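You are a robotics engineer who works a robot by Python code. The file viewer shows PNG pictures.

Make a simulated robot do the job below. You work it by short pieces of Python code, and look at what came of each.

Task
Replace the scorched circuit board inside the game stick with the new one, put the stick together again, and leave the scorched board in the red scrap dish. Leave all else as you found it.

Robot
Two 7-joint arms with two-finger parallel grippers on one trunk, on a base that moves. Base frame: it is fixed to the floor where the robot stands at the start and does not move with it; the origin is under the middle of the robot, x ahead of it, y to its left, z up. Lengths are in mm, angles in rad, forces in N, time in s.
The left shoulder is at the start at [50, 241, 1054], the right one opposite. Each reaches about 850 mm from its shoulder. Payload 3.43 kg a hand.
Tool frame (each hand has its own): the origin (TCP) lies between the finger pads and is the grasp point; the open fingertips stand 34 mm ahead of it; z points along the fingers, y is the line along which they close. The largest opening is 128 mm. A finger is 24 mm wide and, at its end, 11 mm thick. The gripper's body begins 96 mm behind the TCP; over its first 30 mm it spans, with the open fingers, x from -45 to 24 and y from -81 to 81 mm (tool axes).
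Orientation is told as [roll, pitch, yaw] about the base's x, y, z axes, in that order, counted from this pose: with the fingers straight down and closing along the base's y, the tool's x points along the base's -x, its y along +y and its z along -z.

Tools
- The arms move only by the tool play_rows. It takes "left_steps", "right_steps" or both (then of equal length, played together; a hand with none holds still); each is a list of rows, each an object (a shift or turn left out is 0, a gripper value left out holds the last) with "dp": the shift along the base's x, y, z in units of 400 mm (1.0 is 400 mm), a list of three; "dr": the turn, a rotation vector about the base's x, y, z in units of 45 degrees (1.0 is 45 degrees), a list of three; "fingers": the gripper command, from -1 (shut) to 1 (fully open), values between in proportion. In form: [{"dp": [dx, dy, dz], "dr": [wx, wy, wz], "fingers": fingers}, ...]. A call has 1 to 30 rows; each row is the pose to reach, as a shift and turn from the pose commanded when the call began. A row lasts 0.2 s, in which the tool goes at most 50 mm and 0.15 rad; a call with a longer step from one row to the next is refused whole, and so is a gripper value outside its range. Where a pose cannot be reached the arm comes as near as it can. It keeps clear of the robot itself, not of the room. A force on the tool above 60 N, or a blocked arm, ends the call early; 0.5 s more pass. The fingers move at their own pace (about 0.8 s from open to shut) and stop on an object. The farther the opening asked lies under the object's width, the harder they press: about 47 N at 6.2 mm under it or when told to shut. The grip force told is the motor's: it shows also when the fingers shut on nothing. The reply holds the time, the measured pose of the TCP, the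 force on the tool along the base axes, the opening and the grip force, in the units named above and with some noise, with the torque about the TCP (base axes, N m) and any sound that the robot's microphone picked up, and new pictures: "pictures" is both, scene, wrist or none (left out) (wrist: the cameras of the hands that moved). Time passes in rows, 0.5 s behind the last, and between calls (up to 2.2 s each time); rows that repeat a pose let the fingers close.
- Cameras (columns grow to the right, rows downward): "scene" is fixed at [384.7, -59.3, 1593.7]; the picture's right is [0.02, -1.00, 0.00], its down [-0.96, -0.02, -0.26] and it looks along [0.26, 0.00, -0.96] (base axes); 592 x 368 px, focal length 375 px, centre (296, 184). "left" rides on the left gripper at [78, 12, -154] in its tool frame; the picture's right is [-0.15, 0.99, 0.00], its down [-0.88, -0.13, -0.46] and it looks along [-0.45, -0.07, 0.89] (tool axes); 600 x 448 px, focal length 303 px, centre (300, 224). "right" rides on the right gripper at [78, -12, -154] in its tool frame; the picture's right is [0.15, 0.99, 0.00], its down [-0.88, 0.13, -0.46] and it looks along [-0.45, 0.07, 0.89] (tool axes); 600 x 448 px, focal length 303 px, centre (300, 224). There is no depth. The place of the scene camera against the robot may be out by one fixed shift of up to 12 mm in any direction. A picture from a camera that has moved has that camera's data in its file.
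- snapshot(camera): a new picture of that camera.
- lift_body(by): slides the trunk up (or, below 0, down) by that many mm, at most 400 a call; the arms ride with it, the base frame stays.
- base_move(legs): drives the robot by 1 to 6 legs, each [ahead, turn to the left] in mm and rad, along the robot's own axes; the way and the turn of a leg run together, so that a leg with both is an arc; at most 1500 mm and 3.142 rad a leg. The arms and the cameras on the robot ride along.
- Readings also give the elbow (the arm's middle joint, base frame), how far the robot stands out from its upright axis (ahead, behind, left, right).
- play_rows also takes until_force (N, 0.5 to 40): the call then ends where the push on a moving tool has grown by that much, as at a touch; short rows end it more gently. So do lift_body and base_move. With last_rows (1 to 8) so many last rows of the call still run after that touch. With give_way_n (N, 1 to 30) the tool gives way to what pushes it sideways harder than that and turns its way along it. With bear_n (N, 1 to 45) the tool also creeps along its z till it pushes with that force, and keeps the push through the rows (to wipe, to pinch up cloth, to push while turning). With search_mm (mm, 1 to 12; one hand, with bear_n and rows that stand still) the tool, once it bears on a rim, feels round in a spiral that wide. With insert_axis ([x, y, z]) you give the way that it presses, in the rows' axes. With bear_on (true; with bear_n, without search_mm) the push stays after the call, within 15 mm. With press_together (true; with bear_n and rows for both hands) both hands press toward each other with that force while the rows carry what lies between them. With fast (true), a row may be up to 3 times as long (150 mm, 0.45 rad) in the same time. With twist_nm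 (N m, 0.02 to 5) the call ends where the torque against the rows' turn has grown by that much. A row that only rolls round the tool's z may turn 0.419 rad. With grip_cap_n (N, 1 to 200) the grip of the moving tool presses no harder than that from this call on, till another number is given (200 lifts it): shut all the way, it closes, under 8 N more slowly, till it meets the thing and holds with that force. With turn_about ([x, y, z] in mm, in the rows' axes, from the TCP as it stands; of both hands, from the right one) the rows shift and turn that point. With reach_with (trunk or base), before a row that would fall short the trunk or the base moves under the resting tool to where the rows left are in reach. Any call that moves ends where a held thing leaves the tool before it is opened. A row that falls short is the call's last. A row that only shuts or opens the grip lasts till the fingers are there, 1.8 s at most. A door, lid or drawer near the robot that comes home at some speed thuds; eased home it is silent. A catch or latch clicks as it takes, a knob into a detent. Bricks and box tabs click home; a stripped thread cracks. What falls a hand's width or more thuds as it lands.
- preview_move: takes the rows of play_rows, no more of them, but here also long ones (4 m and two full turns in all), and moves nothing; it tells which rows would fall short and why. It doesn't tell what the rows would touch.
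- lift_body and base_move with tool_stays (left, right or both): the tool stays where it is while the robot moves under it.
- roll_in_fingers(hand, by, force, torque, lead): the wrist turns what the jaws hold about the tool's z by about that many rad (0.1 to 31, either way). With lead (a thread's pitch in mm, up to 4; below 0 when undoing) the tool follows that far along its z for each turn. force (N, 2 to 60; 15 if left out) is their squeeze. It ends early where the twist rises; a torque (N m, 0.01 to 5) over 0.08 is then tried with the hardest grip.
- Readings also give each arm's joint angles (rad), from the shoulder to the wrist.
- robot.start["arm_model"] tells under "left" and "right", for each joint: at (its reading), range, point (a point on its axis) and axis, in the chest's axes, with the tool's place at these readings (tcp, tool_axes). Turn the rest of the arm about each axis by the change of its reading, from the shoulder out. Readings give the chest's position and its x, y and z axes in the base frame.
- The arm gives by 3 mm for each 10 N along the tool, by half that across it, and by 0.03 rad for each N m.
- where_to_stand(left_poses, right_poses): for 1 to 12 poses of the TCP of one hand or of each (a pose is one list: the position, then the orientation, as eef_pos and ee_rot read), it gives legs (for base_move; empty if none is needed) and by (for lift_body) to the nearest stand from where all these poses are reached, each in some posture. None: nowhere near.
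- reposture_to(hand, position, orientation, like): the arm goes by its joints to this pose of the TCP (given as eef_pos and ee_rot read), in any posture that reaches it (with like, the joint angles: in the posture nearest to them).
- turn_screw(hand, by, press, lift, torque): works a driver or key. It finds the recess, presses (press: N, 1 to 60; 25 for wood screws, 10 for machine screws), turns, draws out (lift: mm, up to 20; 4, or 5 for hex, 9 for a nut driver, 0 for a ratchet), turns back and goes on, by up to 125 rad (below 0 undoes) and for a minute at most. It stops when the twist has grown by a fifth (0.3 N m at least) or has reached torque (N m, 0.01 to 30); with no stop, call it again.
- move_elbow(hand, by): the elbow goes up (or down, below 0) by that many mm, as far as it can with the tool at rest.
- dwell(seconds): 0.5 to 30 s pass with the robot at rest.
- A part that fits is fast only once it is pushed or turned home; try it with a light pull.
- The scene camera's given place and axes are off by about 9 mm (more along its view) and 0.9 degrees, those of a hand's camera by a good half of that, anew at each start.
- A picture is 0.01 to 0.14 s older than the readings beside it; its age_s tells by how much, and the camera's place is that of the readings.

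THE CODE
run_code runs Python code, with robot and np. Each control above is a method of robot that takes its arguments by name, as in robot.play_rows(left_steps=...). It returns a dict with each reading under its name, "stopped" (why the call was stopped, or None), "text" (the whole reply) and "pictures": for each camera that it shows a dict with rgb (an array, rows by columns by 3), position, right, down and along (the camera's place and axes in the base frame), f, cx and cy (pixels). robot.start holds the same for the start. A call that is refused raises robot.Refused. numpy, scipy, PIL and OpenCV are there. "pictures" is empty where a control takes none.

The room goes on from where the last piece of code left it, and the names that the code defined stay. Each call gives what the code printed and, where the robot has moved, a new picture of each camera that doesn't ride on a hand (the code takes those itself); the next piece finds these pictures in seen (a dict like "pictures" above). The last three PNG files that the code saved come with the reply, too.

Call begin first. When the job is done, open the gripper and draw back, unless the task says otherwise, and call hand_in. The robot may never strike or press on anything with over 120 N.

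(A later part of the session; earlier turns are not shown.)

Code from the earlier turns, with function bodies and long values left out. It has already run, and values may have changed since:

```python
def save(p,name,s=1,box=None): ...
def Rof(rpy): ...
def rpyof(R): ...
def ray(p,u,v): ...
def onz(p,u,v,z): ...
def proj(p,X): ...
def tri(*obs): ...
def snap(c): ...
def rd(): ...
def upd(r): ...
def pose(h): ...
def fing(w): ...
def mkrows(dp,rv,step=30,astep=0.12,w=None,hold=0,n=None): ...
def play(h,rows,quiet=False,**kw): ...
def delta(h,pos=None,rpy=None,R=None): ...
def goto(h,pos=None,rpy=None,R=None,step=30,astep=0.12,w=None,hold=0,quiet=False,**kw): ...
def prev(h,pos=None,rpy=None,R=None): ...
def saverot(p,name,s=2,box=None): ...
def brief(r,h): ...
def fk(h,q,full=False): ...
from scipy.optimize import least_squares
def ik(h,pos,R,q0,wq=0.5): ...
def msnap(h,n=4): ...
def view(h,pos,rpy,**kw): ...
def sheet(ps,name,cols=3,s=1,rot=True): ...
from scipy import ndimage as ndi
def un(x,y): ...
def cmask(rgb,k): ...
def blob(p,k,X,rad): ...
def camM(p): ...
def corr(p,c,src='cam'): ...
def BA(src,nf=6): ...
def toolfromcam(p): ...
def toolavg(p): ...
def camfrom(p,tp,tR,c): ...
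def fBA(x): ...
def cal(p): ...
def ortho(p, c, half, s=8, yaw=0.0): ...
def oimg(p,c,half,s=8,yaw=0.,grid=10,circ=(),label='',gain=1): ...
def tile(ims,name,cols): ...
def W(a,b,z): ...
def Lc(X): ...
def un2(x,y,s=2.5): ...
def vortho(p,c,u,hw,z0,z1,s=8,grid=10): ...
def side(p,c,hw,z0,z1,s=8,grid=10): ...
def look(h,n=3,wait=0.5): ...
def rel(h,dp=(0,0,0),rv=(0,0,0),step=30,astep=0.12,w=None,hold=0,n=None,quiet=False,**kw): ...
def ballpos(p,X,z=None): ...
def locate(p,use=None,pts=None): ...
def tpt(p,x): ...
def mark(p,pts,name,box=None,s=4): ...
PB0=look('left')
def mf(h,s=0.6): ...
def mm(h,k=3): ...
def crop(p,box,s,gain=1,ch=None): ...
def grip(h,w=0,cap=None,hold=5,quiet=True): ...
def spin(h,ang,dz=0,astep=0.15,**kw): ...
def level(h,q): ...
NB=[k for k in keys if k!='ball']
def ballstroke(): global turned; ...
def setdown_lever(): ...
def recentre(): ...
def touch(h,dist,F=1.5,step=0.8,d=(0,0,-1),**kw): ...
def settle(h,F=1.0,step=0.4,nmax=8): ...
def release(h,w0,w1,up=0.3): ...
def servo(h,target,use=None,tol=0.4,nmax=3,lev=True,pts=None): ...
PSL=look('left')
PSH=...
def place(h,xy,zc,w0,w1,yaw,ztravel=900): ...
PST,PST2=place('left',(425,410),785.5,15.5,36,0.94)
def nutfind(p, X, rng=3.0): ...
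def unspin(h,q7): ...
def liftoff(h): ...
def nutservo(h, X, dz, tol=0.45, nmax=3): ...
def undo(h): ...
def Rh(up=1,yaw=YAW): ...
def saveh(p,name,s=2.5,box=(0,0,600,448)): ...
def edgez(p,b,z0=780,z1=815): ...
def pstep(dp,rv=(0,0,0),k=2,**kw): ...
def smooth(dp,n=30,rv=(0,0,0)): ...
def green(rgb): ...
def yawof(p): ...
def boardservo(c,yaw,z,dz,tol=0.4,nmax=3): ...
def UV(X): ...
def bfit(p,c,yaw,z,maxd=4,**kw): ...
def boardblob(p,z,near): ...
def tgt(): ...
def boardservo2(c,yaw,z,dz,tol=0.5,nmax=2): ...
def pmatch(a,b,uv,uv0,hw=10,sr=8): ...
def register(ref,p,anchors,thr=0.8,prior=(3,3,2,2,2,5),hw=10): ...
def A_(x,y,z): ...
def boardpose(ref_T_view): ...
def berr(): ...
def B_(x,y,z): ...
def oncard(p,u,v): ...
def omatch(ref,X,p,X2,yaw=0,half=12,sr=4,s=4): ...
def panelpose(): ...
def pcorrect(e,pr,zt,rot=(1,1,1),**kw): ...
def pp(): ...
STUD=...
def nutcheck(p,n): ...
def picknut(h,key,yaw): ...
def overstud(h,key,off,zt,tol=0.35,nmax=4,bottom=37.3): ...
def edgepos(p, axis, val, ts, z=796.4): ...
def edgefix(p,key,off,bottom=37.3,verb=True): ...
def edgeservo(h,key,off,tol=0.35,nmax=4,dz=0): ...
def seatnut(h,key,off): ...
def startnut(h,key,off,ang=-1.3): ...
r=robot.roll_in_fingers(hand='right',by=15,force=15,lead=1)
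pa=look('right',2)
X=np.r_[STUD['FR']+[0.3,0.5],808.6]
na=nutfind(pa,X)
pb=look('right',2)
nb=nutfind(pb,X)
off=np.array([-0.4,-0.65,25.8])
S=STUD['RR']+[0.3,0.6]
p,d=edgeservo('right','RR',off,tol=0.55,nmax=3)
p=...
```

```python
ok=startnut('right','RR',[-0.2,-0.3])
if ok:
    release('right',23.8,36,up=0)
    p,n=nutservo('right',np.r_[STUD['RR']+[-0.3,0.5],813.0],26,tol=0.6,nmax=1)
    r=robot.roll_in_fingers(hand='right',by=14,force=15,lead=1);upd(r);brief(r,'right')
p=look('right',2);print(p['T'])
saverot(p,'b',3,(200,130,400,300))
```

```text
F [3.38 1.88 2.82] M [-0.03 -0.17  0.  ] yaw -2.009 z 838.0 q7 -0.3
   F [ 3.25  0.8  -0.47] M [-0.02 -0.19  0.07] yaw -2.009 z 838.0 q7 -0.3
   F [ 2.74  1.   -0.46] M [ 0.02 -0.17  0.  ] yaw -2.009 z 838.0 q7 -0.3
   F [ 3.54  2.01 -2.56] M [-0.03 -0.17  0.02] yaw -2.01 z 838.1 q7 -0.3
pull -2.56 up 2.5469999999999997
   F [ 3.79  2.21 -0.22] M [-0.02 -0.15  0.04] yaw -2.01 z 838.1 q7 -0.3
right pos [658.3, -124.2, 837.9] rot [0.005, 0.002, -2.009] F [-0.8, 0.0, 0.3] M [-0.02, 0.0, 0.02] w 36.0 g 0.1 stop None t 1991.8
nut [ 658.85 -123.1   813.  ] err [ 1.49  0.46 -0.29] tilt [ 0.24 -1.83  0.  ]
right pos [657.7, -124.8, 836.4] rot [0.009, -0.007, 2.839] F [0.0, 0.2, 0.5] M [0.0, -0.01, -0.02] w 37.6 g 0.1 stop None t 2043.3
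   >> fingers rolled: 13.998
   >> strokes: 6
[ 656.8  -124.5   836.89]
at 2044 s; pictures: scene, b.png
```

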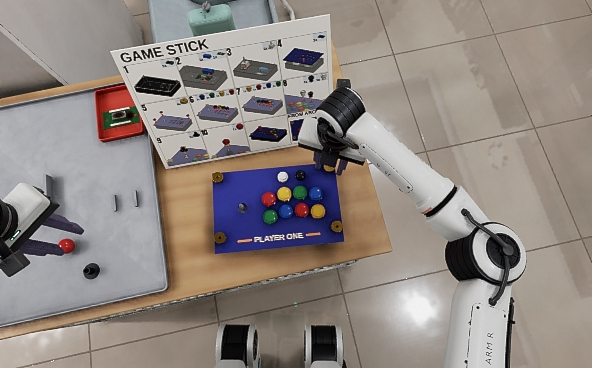

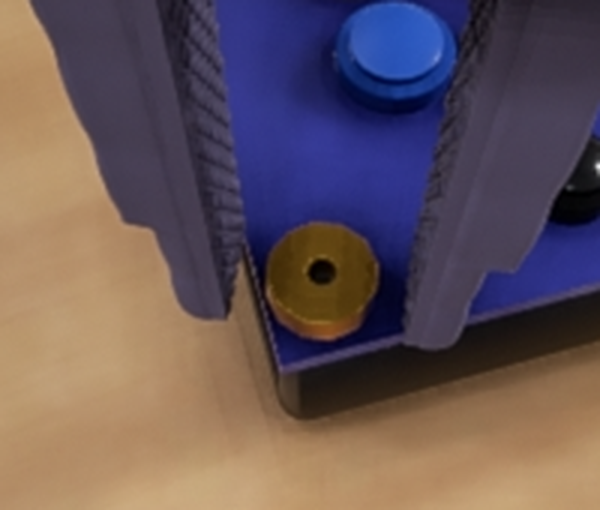

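```python
p,n=nutservo('right',np.r_[STUD['RR']+[0,0.5],810.4],25.5,tol=0.6,nmax=1)
r=robot.roll_in_fingers(hand='right',by=15,force=15,lead=1);upd(r);brief(r,'right')
p=look('right',2);print(p['T'],rd()['right_joint angles'])
saverot(p,'b',3,(200,130,400,300))
```

```text
nut [ 658.65 -125.35  810.4 ] err [ 0.07 -0.17 -0.06] tilt [ 4.47 -0.02  0.  ]
right pos [657.6, -125.9, 833.9] rot [0.005, 0.005, -2.322] F [-0.2, -0.1, 0.1] M [0.0, 0.01, 0.02] w 37.0 g 0.0 stop it turns too hard, or the strokes slip, at about 0.33 N m t 2107.2
   >> fingers rolled: 10.385
   >> strokes: 8
[ 657.98 -125.68  834.61] [1.471, 0.372, -1.445, 1.215, -1.695, 1.618, 0.016]
at 2108 s; pictures: scene, b.png
```

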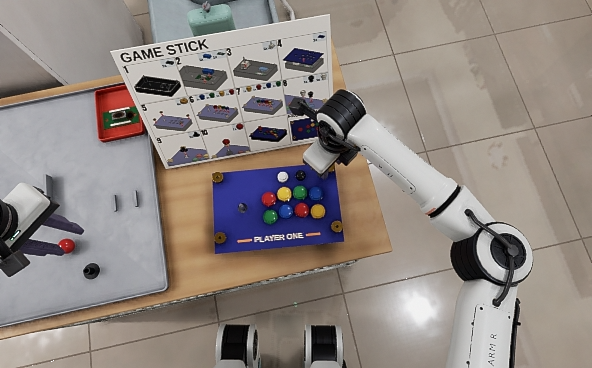

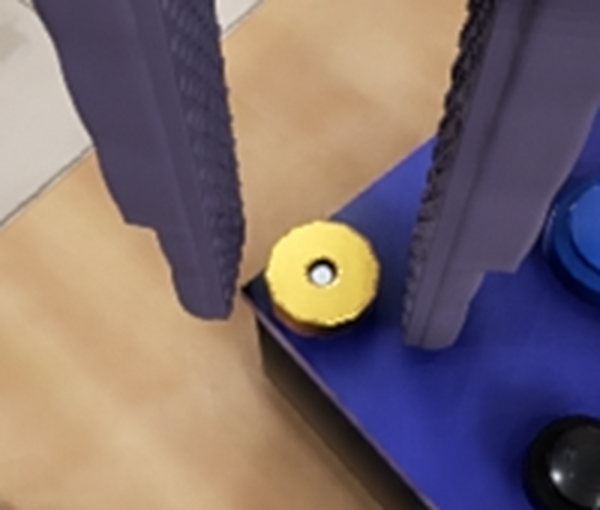

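```python
rel('right',[0,0,30],step=10,quiet=True)
goto('right',[650,-130,900],[0,0,-1.2],quiet=True,step=20,astep=0.14)
goto('right',[540,-260,920],[0,0,-1.2],quiet=True)
print(PST['T'],PST2['T'],PSL['T'],PSH['T'])
goto('left',[425.9,410.2,880],[0,0,0.94],w=38,quiet=True,hold=2)
p=look('left',3)
XS=np.array([425.9,410.2,818.5-(836.3-786.2)])
tile([oimg(pp,XS,30,6,grid=0,circ=(5,7.5),gain=1.8) for pp in (PST,PST2,p)],'a',3)
saverot(p,'b')
print(rd()['left_joint angles'])
```

```text
[425.94 410.16 786.2 ] [425.41 410.09 835.74] [563.46  67.37 837.28] [563.91  66.54 879.74]
[1.412, 1.576, -1.304, 2.138, -1.513, 1.667, -1.642]
at 2114 s; pictures: scene, a.png, b.png
```

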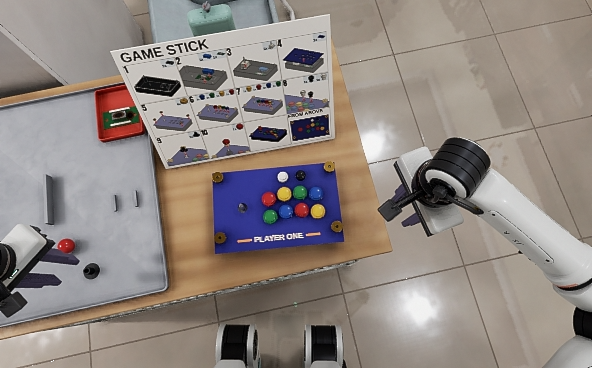

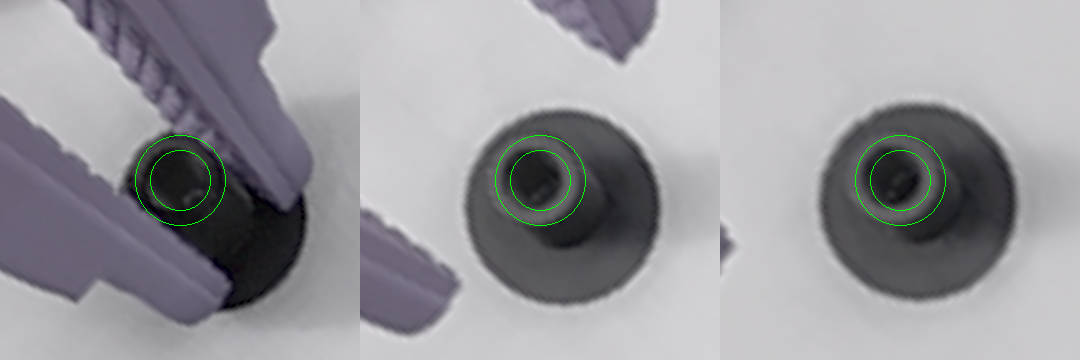

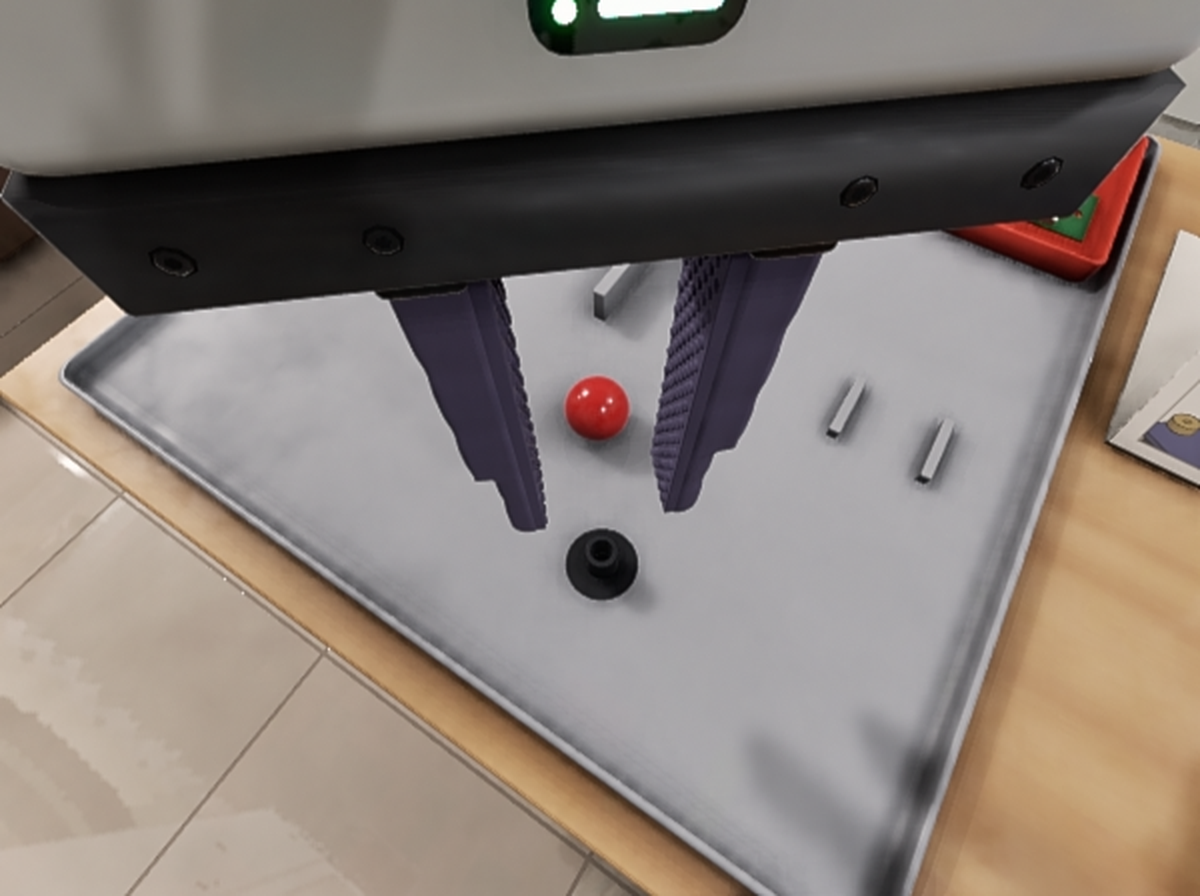

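```python
def discfit(p,X,R=17.5,sel=None):
    # circle of the sleeve's disc at height X[2]; dark against a lighter or blue ground
    rgb=np.asarray(p['rgb'],float);g=np.sqrt(rgb[...,2]);s=np.arange(-3.5,3.51,0.1);P=[]
    for t in np.linspace(0,2*np.pi,72,endpoint=False):
        u=np.array([np.cos(t),np.sin(t),0]);Xs=X+np.outer(R+s,u);uv=proj(p,Xs)-.5
        pr=ndi.map_coordinates(g,[uv[:,1],uv[:,0]],order=1);lo,hi=pr[:8].mean(),pr[-8:].mean()
        if hi-lo<2.5 or lo>7.8: continue
        r=R-3.55+0.1*np.sum(np.clip((hi-pr)/(hi-lo),0,1));P.append((X+r*u)[:2])
    P=np.array(P);f=least_squares(lambda c:np.hypot(*(P-c[:2]).T)-c[2],np.r_[X[:2],R],loss='soft_l1',f_scale=0.2)
    return np.r_[f.x[:2],X[2]],f.x[2],len(P),np.median(np.abs(f.fun))
XD=np.array([425.9,410.2,747.5])
print(discfit(PST2,XD),discfit(p,XD))
goto('left',[425.9,410.2,825],[0,0,0.94],step=15,quiet=True,until_force=4)
p=look('left',2);c=discfit(p,XD);print(c,p['T'])
rel('left',np.r_[c[0][:2],800]-p['T'],step=8,quiet=True,until_force=3)
p=look('left',2);c=discfit(p,XD);print(c,p['T'],level('left',p)*1000)
tile([oimg(p,c[0],30,8,grid=0,circ=(c[1],),gain=1.8),oimg(p,np.r_[c[0][:2],XS[2]],30,8,grid=0,circ=(5,7.5),gain=1.8)],'a',2)
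```

```text
(array([426.12, 411.29, 747.5 ]), np.float64(17.804638670050394), 72, np.float64(0.09875360417197321)) (array([426.37, 411.46, 747.5 ]), np.float64(17.793165074577004), 72, np.float64(0.08650544642933689))
(array([426.06, 410.97, 747.5 ]), np.float64(17.824188660888886), 72, np.float64(0.0953365233451251)) [426.17 410.13 824.01]
(array([426.06, 411.59, 747.5 ]), np.float64(17.796519940411642), 72, np.float64(0.08512969132086745)) [426.11 411.93 799.64] [2.68 0.56 0.  ]
at 2119 s; pictures: scene, a.png
```

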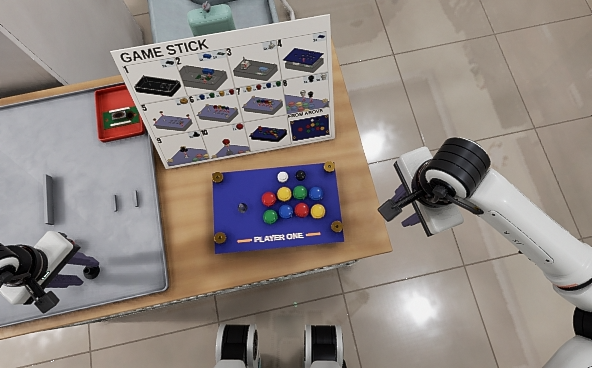

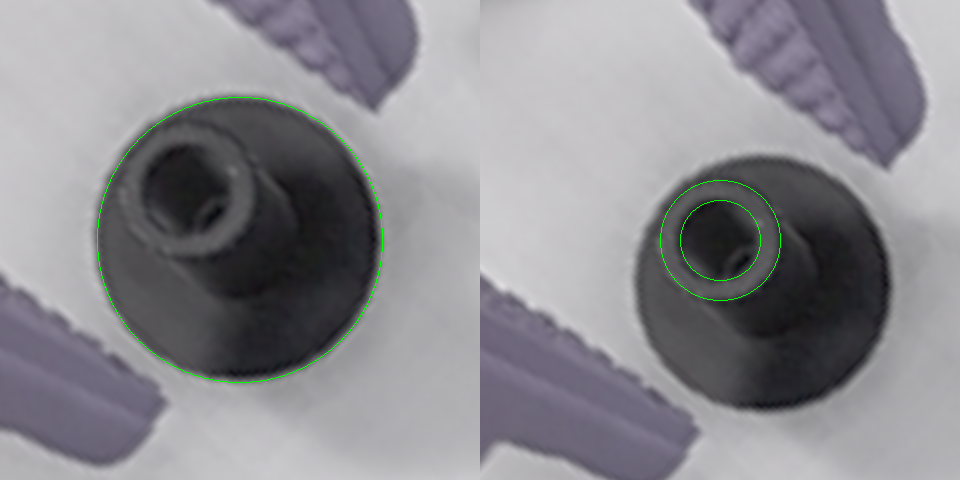

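```python
rel('left',np.r_[c[0][:2],786.4]-p['T'],step=4,quiet=True,until_force=2.5)
p=look('left',2);c=discfit(p,XD);print(c,p['T'],p['TR'].T@(c[0]-p['T']))
grip('left',0,10,hold=7,quiet=False)
p=look('left',2);PSG=p
rel('left',[0,0,10],step=3,quiet=True);rel('left',[0,0,100],step=20,quiet=True)
p=look('left',3);PSC=p
c=discfit(p,tpt(p,[0,0,38.8]));print(c,p['TR'].T@(c[0]-p['T']))
cs=discfit(PSH,tpt(PSH,[0,0,38.8]));print('ref',cs,PSH['TR'].T@(cs[0]-PSH['T']))
tile([oimg(p,tpt(p,[0,0,38.8]),30,8,grid=0,circ=(17.8,),gain=1.8),oimg(p,tpt(p,[0,0,17.9]),30,8,grid=0,circ=(5,7.5),gain=1.8),oimg(PSH,tpt(PSH,[0,0,38.8]),30,8,grid=0,circ=(17.8,),gain=1.8),oimg(PSH,tpt(PSH,[0,0,17.9]),30,8,grid=0,circ=(5,7.5),gain=1.8)],'a',2)
```

```text
(array([425.83, 411.28, 747.5 ]), np.float64(17.924663349043072), 71, np.float64(0.13260890230041156)) [425.67 411.32 786.71] [-0.13 -0.06 39.21]
left pos [426.3, 411.9, 787.1] rot [-0.003, 0.002, 0.944] F [0.6, -0.2, 0.2] M [0.02, -0.02, 0.01] w 15.1 g 12.6 stop None t 2125.1
(array([423.81, 411.36, 858.34]), np.float64(16.982726605729916), 32, np.float64(0.07502613333278063)) [ 0.57  0.76 38.8 ]
ref (array([563.27,  67.46, 840.94]), np.float64(17.440122862845048), 35, np.float64(0.19251061071587827)) [-0.28  1.   38.8 ]
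at 2129 s; pictures: scene, a.png
```

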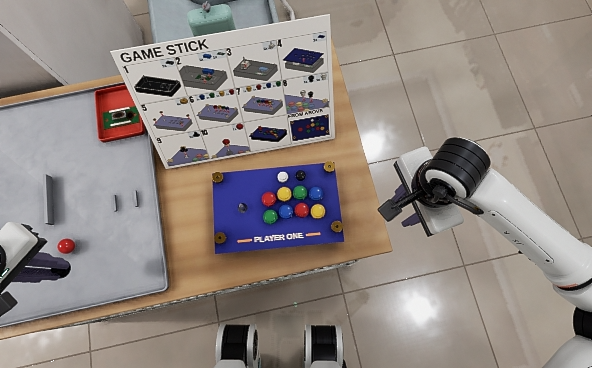

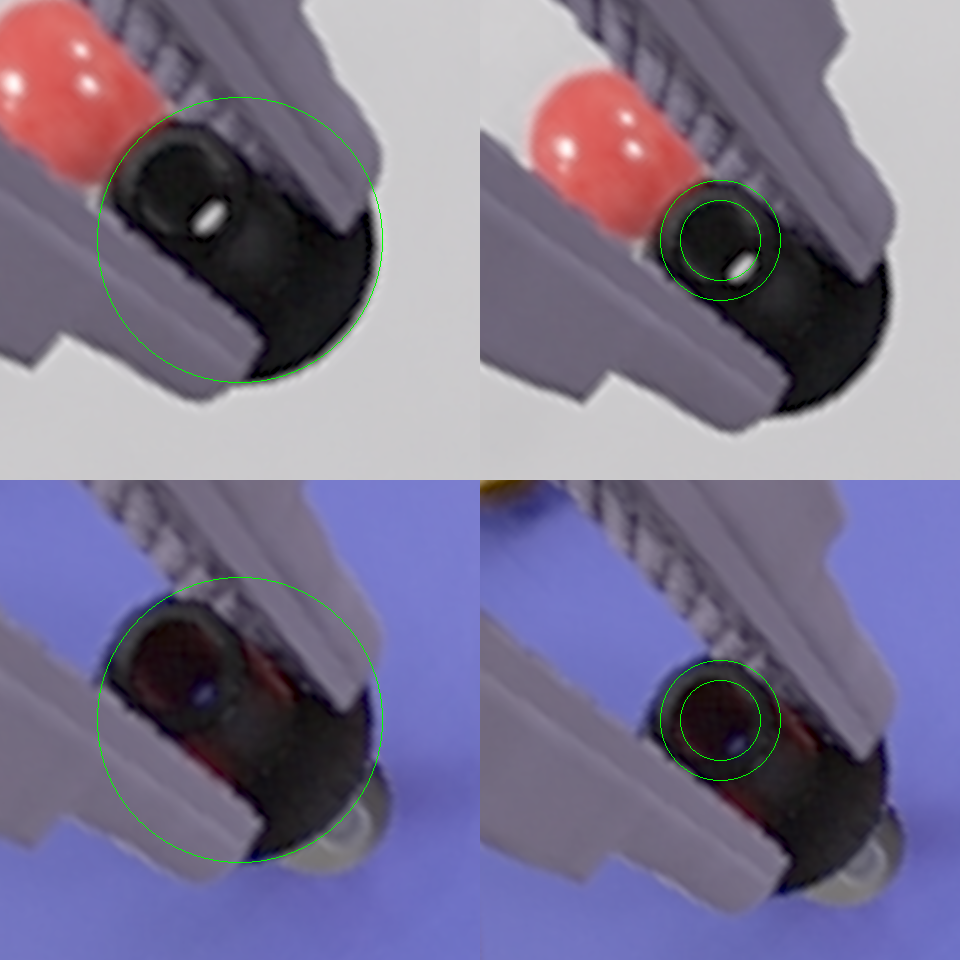

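```python
qL=locate(PSL,use=NB);qH=locate(PSH,use=NB)
goto('left',[564,67.5,905],[0,0,0.94],quiet=True,hold=2)
p=look('left',3);q=locate(p,use=NB)
ims=[oimg(q,np.r_[STUD['shaft'] if 'shaft' in STUD else [564.07,67.2],831],15,12,grid=0,circ=(3,),gain=1.3)]
tile(ims,'b',1)
q=servo('left',[564.0,67.2,877],tol=0.4,nmax=3)
saverot(q,'a')
print(STUD.keys())
```

```text
locate ['b1', 'wh', 'y1', 'g1', 'g2', 'r1'] corr [ 0.31 -0.45 -1.17  0.39  0.15 -1.47] rms 0.20592841315091612 T [563.76  66.92 836.11]
locate ['b1', 'wh', 'y1', 'g1', 'g2', 'r1', 'r2'] corr [ 0.1  -0.03 -0.38  0.14  0.15  0.09] rms 0.20487692249355324 T [564.01  66.52 879.36]
locate ['b1', 'wh', 'y1', 'g1', 'g2', 'r1', 'r2'] corr [ 0.34 -0.85 -0.18  0.09  0.13  0.46] rms 0.1755075793033887 T [563.86  67.38 903.15]
locate ['b1', 'wh', 'y1', 'g1', 'g2', 'r1', 'r2'] corr [ 0.24 -0.97 -0.38  0.09  0.06  1.25] rms 0.1603365780475919 T [563.78  67.43 902.91]
locate ['b1', 'wh', 'y1', 'g1', 'g2', 'r1', 'r2'] corr [-0.34 -0.59 -0.51  0.17  0.09 -0.32] rms 0.20394677596631722 T [564.59  67.12 878.17]
locate ['b1', 'wh', 'y1', 'g1', 'g2', 'r1', 'r2'] corr [ 0.5   0.27 -0.35  0.22  0.18 -0.76] rms 0.23184864895291424 T [564.67  67.31 876.16]
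locate ['b1', 'wh', 'y1', 'g1', 'g2', 'r1', 'r2'] corr [ 0.01 -0.82 -1.1   0.23  0.22 -0.21] rms 0.18922411919955034 T [563.74  67.34 877.11]
servo err [ 0.26 -0.14 -0.11] tilt [2.27 0.37 0.  ]
dict_keys(['FL', 'FR', 'RL', 'RR', 'shaft'])
at 2136 s; pictures: scene, b.png, a.png
```

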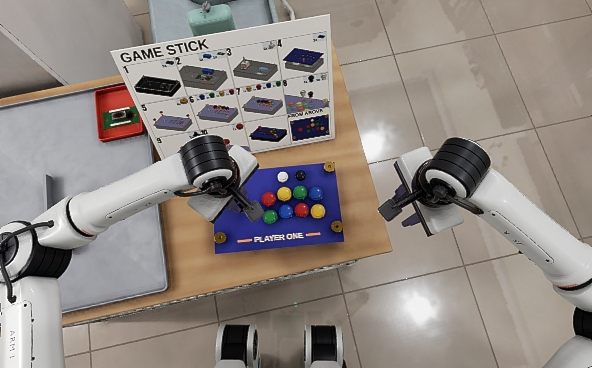

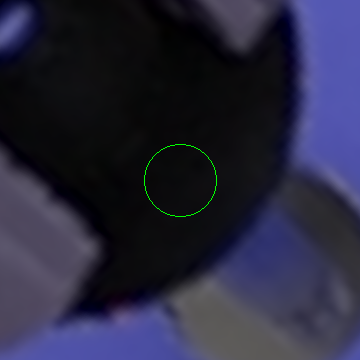

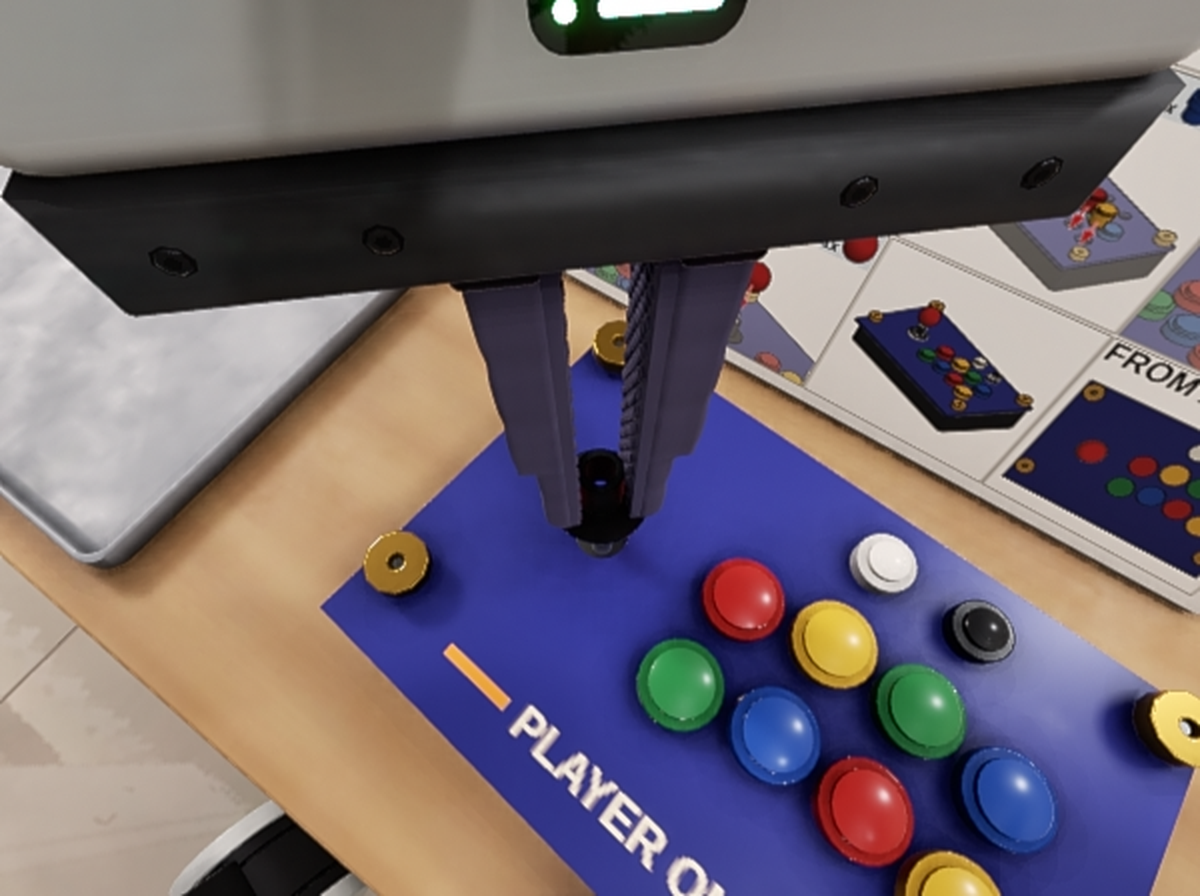

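```python
mm('left',1)
r=touch('left',14,F=2.0,step=1.0);F,M=mm('left',1)
p=look('left',2);q=locate(p,use=NB)
if F[2]<1:
    r=touch('left',20,F=2.0,step=1.0);F,M=mm('left',1)
    p=look('left',2);q=locate(p,use=NB)
saverot(p,'a',3,(200,130,400,300))
```

```text
F [ 0.03 -0.39 -0.19] M [0.02 0.03 0.  ] yaw 0.944 z 878.8 q7 -0.993
left pos [564.1, 67.8, 864.5] rot [-0.002, 0.002, 0.944] F [-0.5, -0.4, 0.0] M [0.01, 0.03, 0.03] w 15.1 g 12.4 stop None t 2139.6
   F [ 0.13  0.23 -0.36] M [ 0.01 -0.07  0.01] yaw 0.944 z 864.4 q7 -0.99
locate ['b1', 'wh', 'y1', 'g1', 'g2', 'r1', 'r2'] corr [ 0.22 -0.25 -0.27  0.2   0.27 -0.03] rms 0.21226222177437 T [563.65  67.54 863.57]
left pos [563.9, 66.5, 845.6] rot [-0.002, 0.002, 0.944] F [-0.1, -0.4, 1.0] M [-0.01, -0.01, -0.03] w 15.1 g 12.0 stop None t 2144.9
   F [ 0.38 -0.44 -0.5 ] M [ 0.02 -0.01  0.01] yaw 0.944 z 845.6 q7 -0.991
locate ['b1', 'wh', 'y1', 'g1', 'g2', 'r1', 'r2'] corr [ 0.67  0.03 -1.27  0.3   0.21  0.66] rms 0.2206050825310125 T [563.91  66.86 843.38]
at 2146 s; pictures: scene, a.png
```

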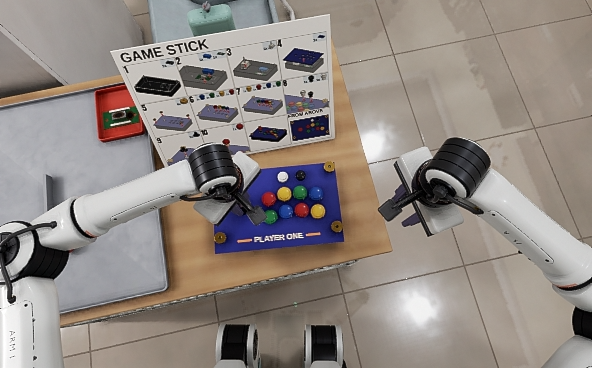

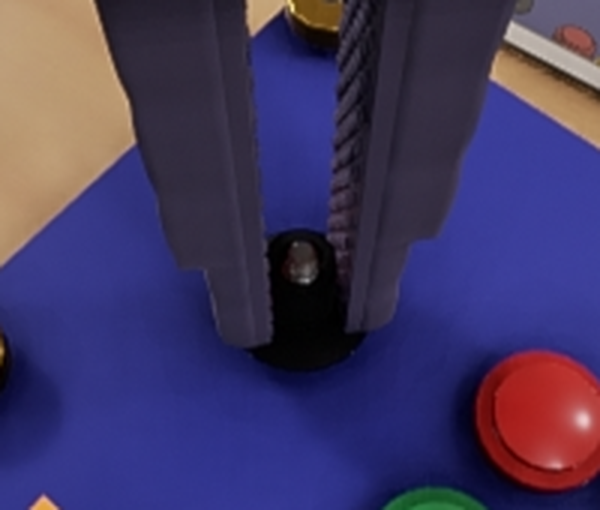

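```python
r=touch('left',10,F=2.0,step=0.6);settle('left',F=1.0,step=0.4,nmax=4)
p=look('left',2);q=locate(p,use=NB)
release('left',15.1,38)
rel('left',[0,0,45],step=10,quiet=True)
p=look('left',3);q=locate(p,use=NB);PSD=q
c=discfit(q,np.array([564.07,67.2,797.9]));print(c)
tile([oimg(q,np.r_[STUD['shaft'],797.9],25,10,grid=0,circ=(17.8,),gain=1.6),oimg(q,np.r_[STUD['shaft'],818.5],25,10,grid=0,circ=(5,7.5),gain=1.6),oimg(q,np.r_[STUD['shaft'],831],25,10,grid=0,circ=(3,),gain=1.6)],'b',3)
saverot(p,'a',3,(200,130,400,300))
```

```text
left pos [562.7, 66.3, 836.8] rot [-0.002, 0.002, 0.944] F [0.0, 0.0, 1.2] M [-0.04, 0.01, 0.0] w 15.1 g 12.7 stop stopped in row 14 (left hand): the force on the tool changed by as much as was asked; the commanded pose now lies on the row's line, as far along as the tool got t 2149.3
   >> stopped in row 14 (left hand): the force on the tool changed by as much as was asked; the commanded pose now lies on the row's line, as far along as the tool got
settle steps 3 F [-0.04, -1.8, 2.04] pos [562.7, 66.7, 836.8]
locate ['wh', 'y1', 'g1', 'g2', 'r1'] corr [ 1.21  0.15 -0.73  0.25 -0.05 -1.78] rms 0.15198034265161986 T [563.83  67.21 835.81]
left pos [563.1, 67.6, 836.8] rot [-0.002, 0.003, 0.946] F [-0.2, -0.1, 0.6] M [0.01, 0.02, -0.02] w 38.1 g 0.1 stop None t 2155.9
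locate ['b1', 'wh', 'y1', 'g1', 'g2', 'r1', 'r2'] corr [ 0.65 -1.33 -1.06  0.23  0.15 -0.26] rms 0.1884573006404967 T [563.54  67.34 880.67]
(array([563.33,  66.83, 797.9 ]), np.float64(17.69377726426756), 68, np.float64(0.06737121625861775))
at 2158 s; pictures: scene, b.png, a.png
```

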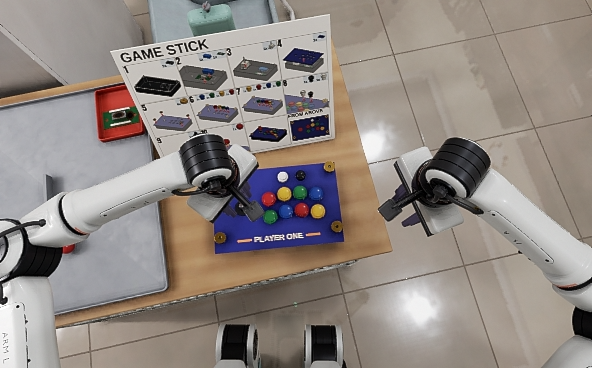

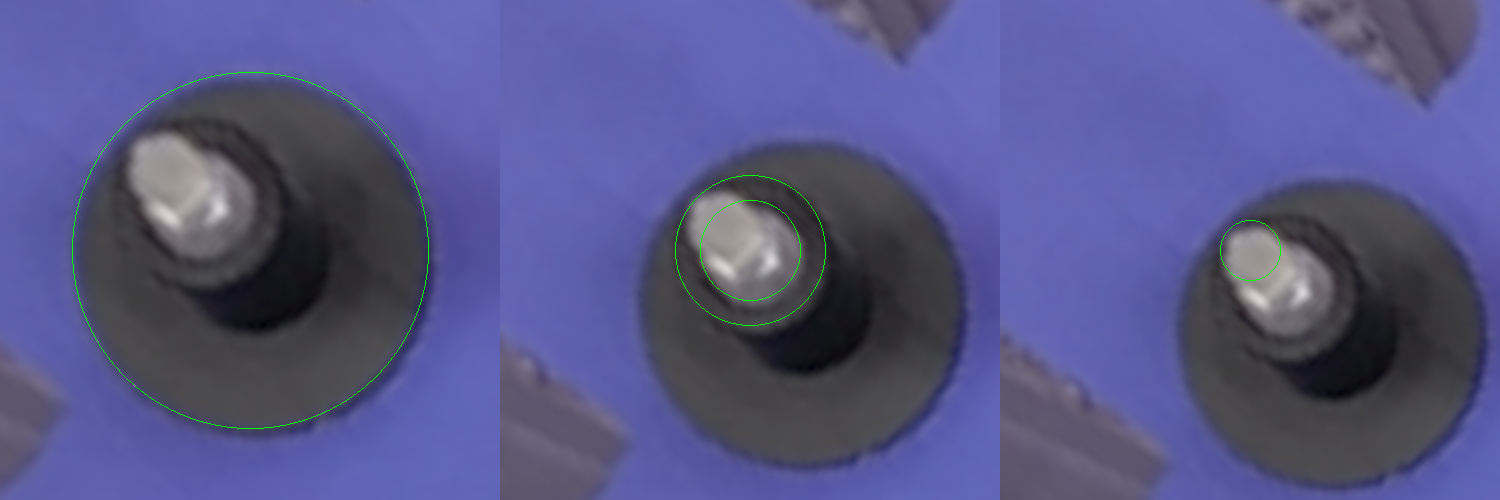

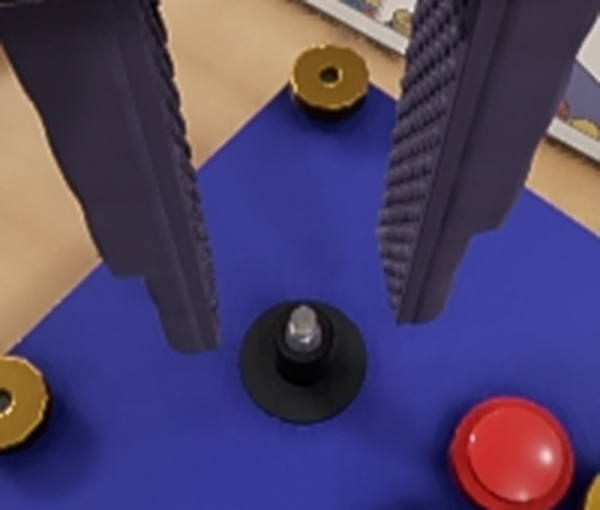

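```python
SH=np.array([563.8,67.05])
goto('left',[560,70,915],[0,0,0.94],quiet=True,w=56)
goto('left',[480.1,470.1,915],[0,0,0.94],quiet=True)
goto('left',[480.1,470.1,850],[0,0,0.94],quiet=True,step=15,hold=1)
XB=np.array([480.1,470.1,762.])
p=look('left',3);b=ballpos(p,XB);print(b,p['T'])
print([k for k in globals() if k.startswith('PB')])
for k in ['PB0','PBH']:
    pp=globals()[k]
    try:
        bb=ballpos(pp,tpt(pp,[0,0,21.6]));print(k,pp['T'],pp['TR'].T@(bb[0]-pp['T']),bb[1])
    except Exception as e: print(k,e)
saverot(p,'a')
oimg(p,b[0],25,10,grid=0,circ=(17.3,)).save('b.png')
```

```text
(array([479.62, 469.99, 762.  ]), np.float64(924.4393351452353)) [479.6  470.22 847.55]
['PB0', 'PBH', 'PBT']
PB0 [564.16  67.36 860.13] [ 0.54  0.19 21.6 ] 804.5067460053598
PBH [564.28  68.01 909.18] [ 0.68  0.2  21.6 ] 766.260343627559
at 2164 s; pictures: scene, a.png, b.png
```

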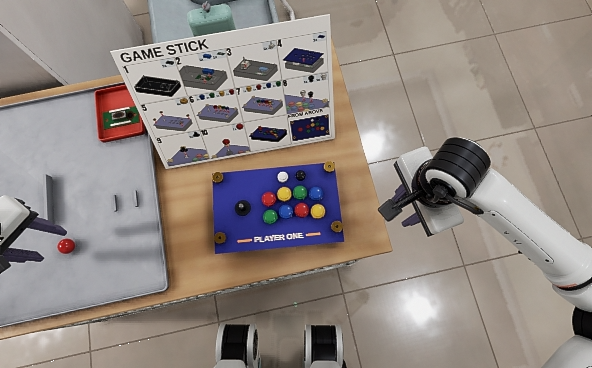

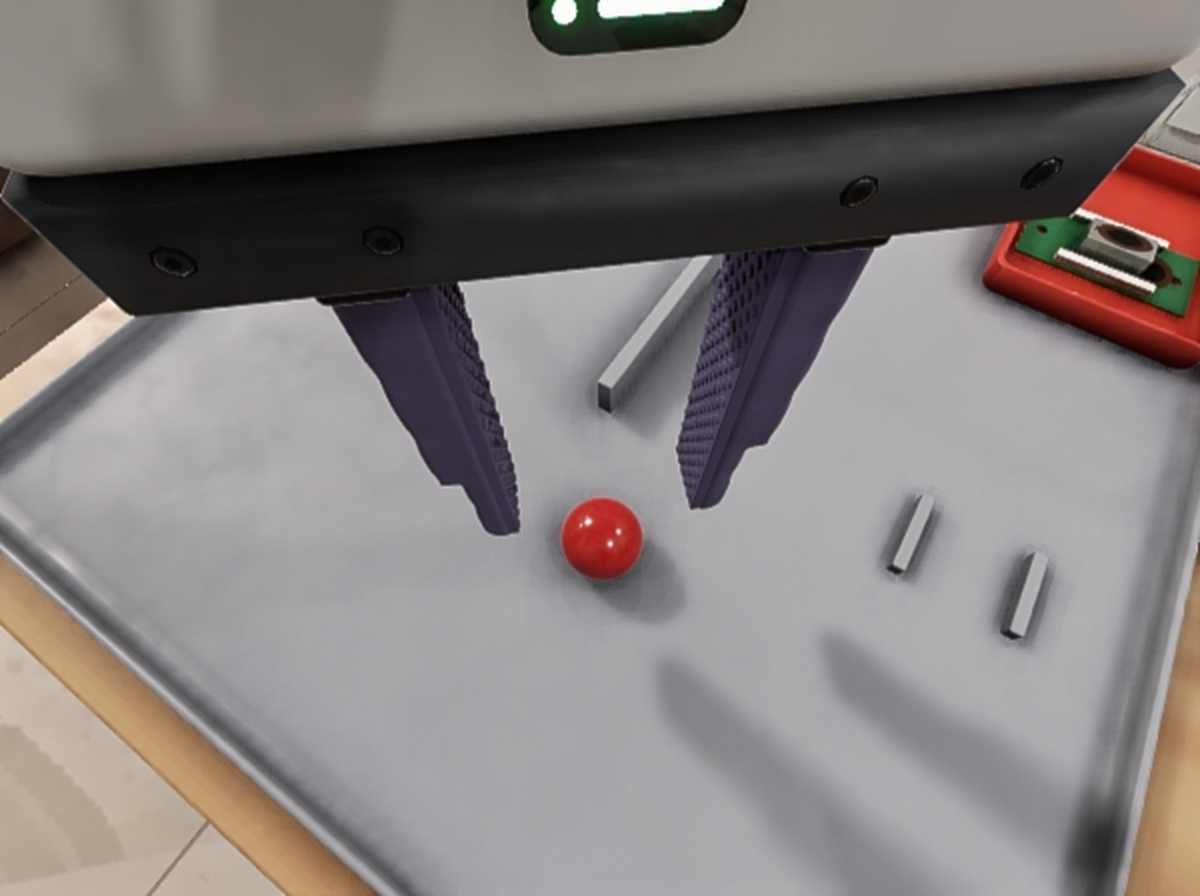

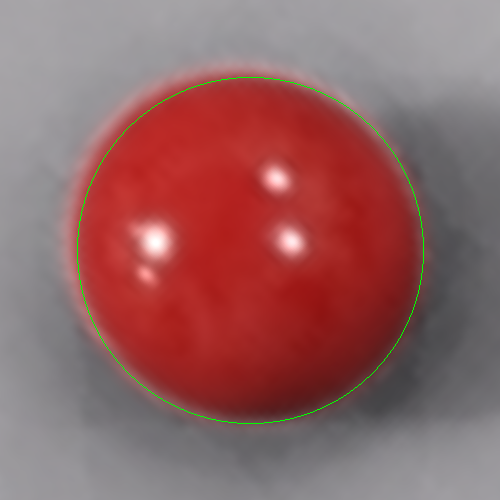

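```python
def spherefit(p,X,R=17.4,fixR=False):
    rgb=np.asarray(p['rgb'],float);o=np.asarray(p['position'],float)
    g=rgb[...,0]-0.5*(rgb[...,1]+rgb[...,2]);G=rgb[...,1]
    X=np.asarray(X,float)
    for it in range(2):
        a=X-o;D=np.linalg.norm(a);a/=D;e1=np.cross(a,[0,0,1.]);e1/=np.linalg.norm(e1);e2=np.cross(a,e1)
        s=np.arange(-2.5,2.51,0.1);ds=[]
        for t in np.linspace(0,2*np.pi,72,endpoint=False):
            u=np.cos(t)*e1+np.sin(t)*e2;uv=proj(p,X+np.outer(R+s,u))-.5
            pr=ndi.map_coordinates(g,[uv[:,1],uv[:,0]],order=1);hi,lo=pr[:8].mean(),pr[-8:].mean()
            if hi-lo<35: continue
            r=R-2.55+0.1*np.sum(np.clip((pr-lo)/(hi-lo),0,1));v=X+r*u-o;ds.append(v/np.linalg.norm(v))
        ds=np.array(ds)
        def f(c):
            ax=a*D+c[0]*e1+c[1]*e2;ax/=np.linalg.norm(ax);return D*np.sqrt(1-(ds@ax)**2)-c[2]
        c=least_squares(f,[0,0,R],loss='soft_l1',f_scale=0.15);ax=a*D+c.x[0]*e1+c.x[1]*e2
        X=o+ax*(X[2]-o[2])/ax[2]
    return X,round(c.x[2],2),len(ds),round(float(np.median(np.abs(c.fun))),2)
def intool(p,X): return p['TR'].T@(X-p['T'])
b=spherefit(p,XB);print(b)
for k in ['PB0','PBH','PBT']:
    pp=globals()[k];bb=spherefit(pp,tpt(pp,[0,0,21.6]));print(k,pp['T'],bb,intool(pp,bb[0]))
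for zt in (810,783.6):
    rel('left',np.r_[b[0][:2],zt]-p['T'],rv=level('left',p),step=7,quiet=True,until_force=3)
    p=look('left',2);b=spherefit(p,b[0]);print(b,p['T'],intool(p,b[0]),level('left',p)*1000)
saverot(p,'a',3,(200,130,400,300))
```

```text
(array([479.74, 470.11, 762.  ]), np.float64(17.02), 72, 0.05)
PB0 [564.16  67.36 860.13] (array([564.06,  67.68, 838.53]), np.float64(17.17), 67, 0.14) [-0.26  0.3  21.6 ]
PBH [564.28  68.01 909.18] (array([563.86,  68.38, 887.58]), np.float64(17.14), 54, 0.08) [-0.09  0.59 21.6 ]
PBT [481.15 470.09 783.54] (array([480.76, 470.4 , 761.94]), np.float64(16.98), 50, 0.06) [ 0.03  0.56 21.6 ]
(array([480.07, 470.78, 762.  ]), np.float64(17.0), 72, 0.07) [480.2  470.92 810.75] [-0.27 -0.04 48.75] [ 6.86 -6.6   0.  ]
(array([480.29, 469.84, 762.  ]), np.float64(16.89), 72, 0.06) [481.15 469.5  782.41] [ 0.3   0.92 20.41] [-1.89  3.32  0.  ]
at 2169 s; pictures: scene, a.png
```

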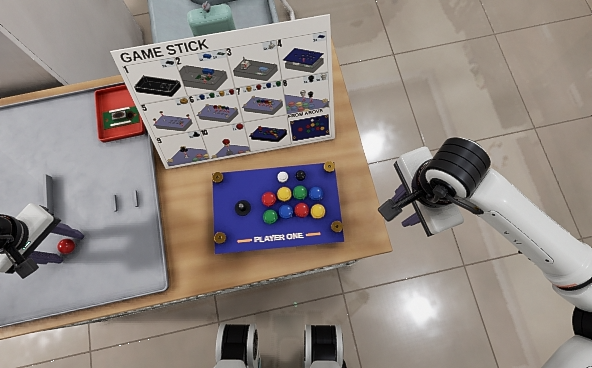

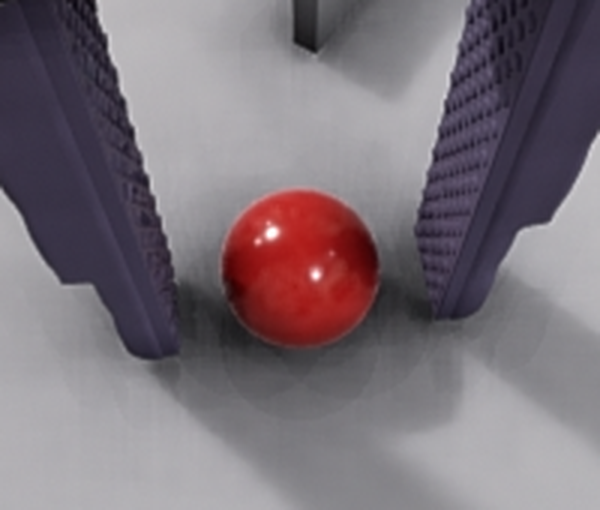

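```python
for i in range(4):
    bb=spherefit(p,tpt(p,[0,0,21.4]));e=intool(p,bb[0]);print(e,p['T'])
    if abs(e[1]-0.56)<0.2 and abs(e[0])<0.7: break
    rel('left',p['TR']@np.array([0.5*e[0],0.7*(e[1]-0.56),0])+[0,0,0.3 if i==0 else 0],n=1,hold=1,quiet=True)
    p=look('left',2)
grip('left',42,8,hold=2)
p=look('left',2);print(intool(p,spherefit(p,tpt(p,[0,0,21.4]))[0]))
grip('left',0,7,hold=7,quiet=False)
grip('left',0,20,hold=3,quiet=False)
mm('left',1)
p=look('left',2);print(intool(p,spherefit(p,tpt(p,[0,0,21.4]))[0]),p['T'],level('left',p)*1000)
rel('left',[0,0,10],step=3,quiet=True);rel('left',[0,0,120],step=20,quiet=True)
p=look('left',2);bb=spherefit(p,tpt(p,[0,0,21.4]));print(bb,intool(p,bb[0]));offB=intool(p,bb[0])
saverot(p,'a',3,(200,130,400,300))
```

```text
[-0.09  0.69 21.4 ] [481.15 469.5  782.41]
[ 0.04  0.75 21.4 ]
left pos [481.7, 469.8, 782.5] rot [-0.002, -0.003, 0.939] F [-0.3, 0.8, 0.8] M [-0.01, 0.04, 0.01] w 33.7 g 6.1 stop None t 2174.7
left pos [481.7, 469.8, 782.5] rot [-0.002, -0.003, 0.939] F [0.0, 0.8, -0.4] M [0.0, -0.04, -0.01] w 33.6 g 17.1 stop None t 2175.6
   F [0.35 0.32 0.08] M [-0.01  0.   -0.04] yaw 0.939 z 782.5 q7 -1.866
[-0.01  0.55 21.4 ] [481.21 469.55 782.42] [-1.9   3.39  0.  ]
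(array([480.4 , 471.38, 891.54]), np.float64(16.88), 51, 0.08) [-0.11  0.53 21.4 ]
at 2180 s; pictures: scene, a.png
```

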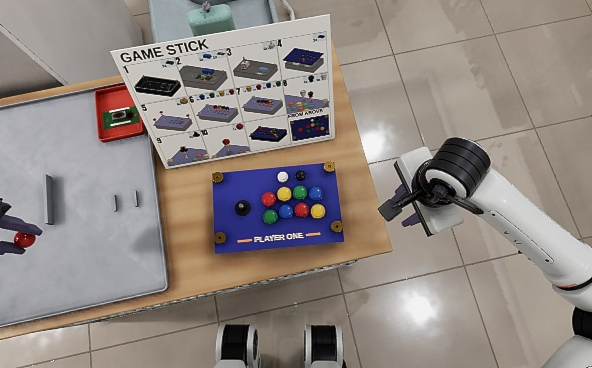

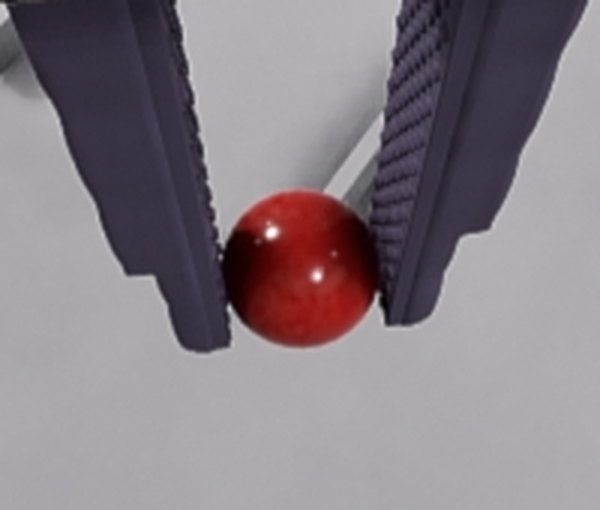

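```python
q0=locate(PB0,use=NB);print('orig ball',spherefit(q0,np.r_[SH,837.58]))
goto('left',[563.8,67.3,913],[0,0,0.94],quiet=True,hold=1)
goto('left',[563.8,67.3,885],[0,0,0.94],quiet=True,step=10,until_force=3)
for i in range(5):
    p=look('left',2);q=locate(p,use=NB);c=q['T']+q['TR']@np.array([offB[0]+0.1,offB[1]-0.15,37]);d=np.r_[SH-c[:2],872.5-q['T'][2]];lv=level('left',q);print(d,lv*1000)
    if (np.linalg.norm(d[:2])<0.35 and abs(d[2])<1.5) or i==4: break
    rel('left',d*[0.7,0.7,1],rv=lv if np.linalg.norm(lv)>0.005 else (0,0,0),step=4,quiet=True,**({'until_force':2.5} if d[2]<-3 else {}))
saverot(p,'a',3,(200,130,400,300))
```

```text
locate ['b1', 'wh', 'y1', 'g1', 'g2', 'r1', 'r2'] corr [ 0.12  0.42 -0.98  0.26  0.22 -0.19] rms 0.166620301589545 T [564.28  67.78 859.15]
orig ball (array([564.14,  68.06, 837.58]), np.float64(17.18), 67, 0.14)
locate ['b1', 'wh', 'y1', 'g1', 'g2', 'r1', 'r2'] corr [ 0.22 -0.59 -0.91  0.17  0.06  1.95] rms 0.17433739228114237 T [564.92  67.55 883.39]
[ -0.63  -0.81 -10.89] [-1.96 -4.94 -0.  ]
locate ['b1', 'wh', 'y1', 'g1', 'g2', 'r1', 'r2'] corr [ 0.16 -0.43 -0.78  0.23  0.16  0.5 ] rms 0.1504103805637204 T [564.6   67.4  872.59]
[-0.27 -0.68 -0.09] [-2.55 -6.   -0.  ]
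locate ['b1', 'wh', 'y1', 'g1', 'g2', 'r1', 'r2'] corr [-0.89 -0.52 -0.77  0.23  0.25  0.86] rms 0.1805113642751055 T [564.27  66.94 872.62]
[-0.3   0.12 -0.12] [6.46 3.84 0.  ]
at 2188 s; pictures: scene, a.png
```

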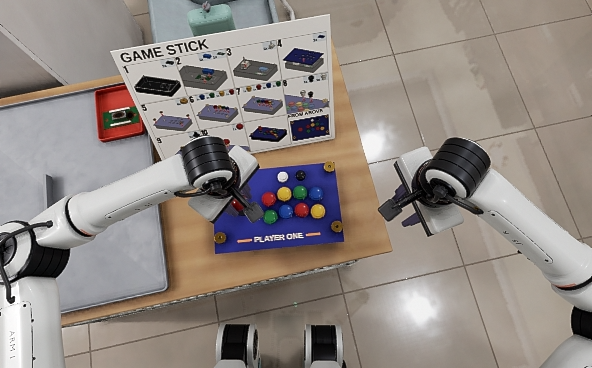

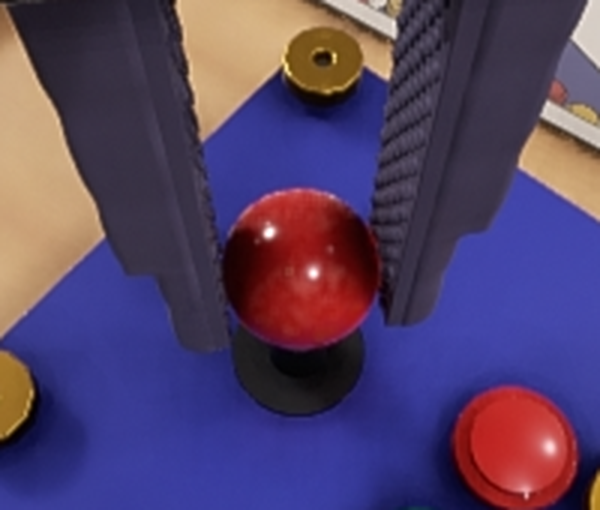

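```python
mm('left',1)
r=touch('left',11,F=2.5,step=0.5);F,M=mm('left',2)
p=look('left',2);q=locate(p,use=NB);bb=spherefit(q,tpt(q,[0,0,21.4]));print(bb,intool(q,bb[0]))
saverot(p,'a',3,(200,130,400,300))
```

```text
F [ 0.24 -0.28 -0.62] M [ 0.05  0.   -0.02] yaw 0.932 z 872.7 q7 -1.002
left pos [561.5, 67.4, 865.3] rot [-0.004, 0.003, 0.933] F [-0.3, -0.4, 0.8] M [0.05, 0.04, 0.02] w 33.6 g 16.1 stop stopped in row 19 (left hand): the force on the tool changed by as much as was asked; the commanded pose now lies on the row's line, as far along as the tool got t 2192.4
   >> stopped in row 19 (left hand): the force on the tool changed by as much as was asked; the commanded pose now lies on the row's line, as far along as the tool got
   F [0.17 0.09 0.31] M [ 0.04  0.06 -0.01] yaw 0.933 z 865.2 q7 -1.002
locate ['b1', 'wh', 'y1', 'g1', 'g2', 'r1', 'r2'] corr [ 1.77 -0.8  -0.7   0.23  0.2  -0.08] rms 0.18460455309295068 T [563.59  67.04 864.6 ]
(array([563.21,  67.43, 843.2 ]), np.float64(17.25), 69, 0.21) [-0.15  0.65 21.4 ]
at 2194 s; pictures: scene, a.png
```

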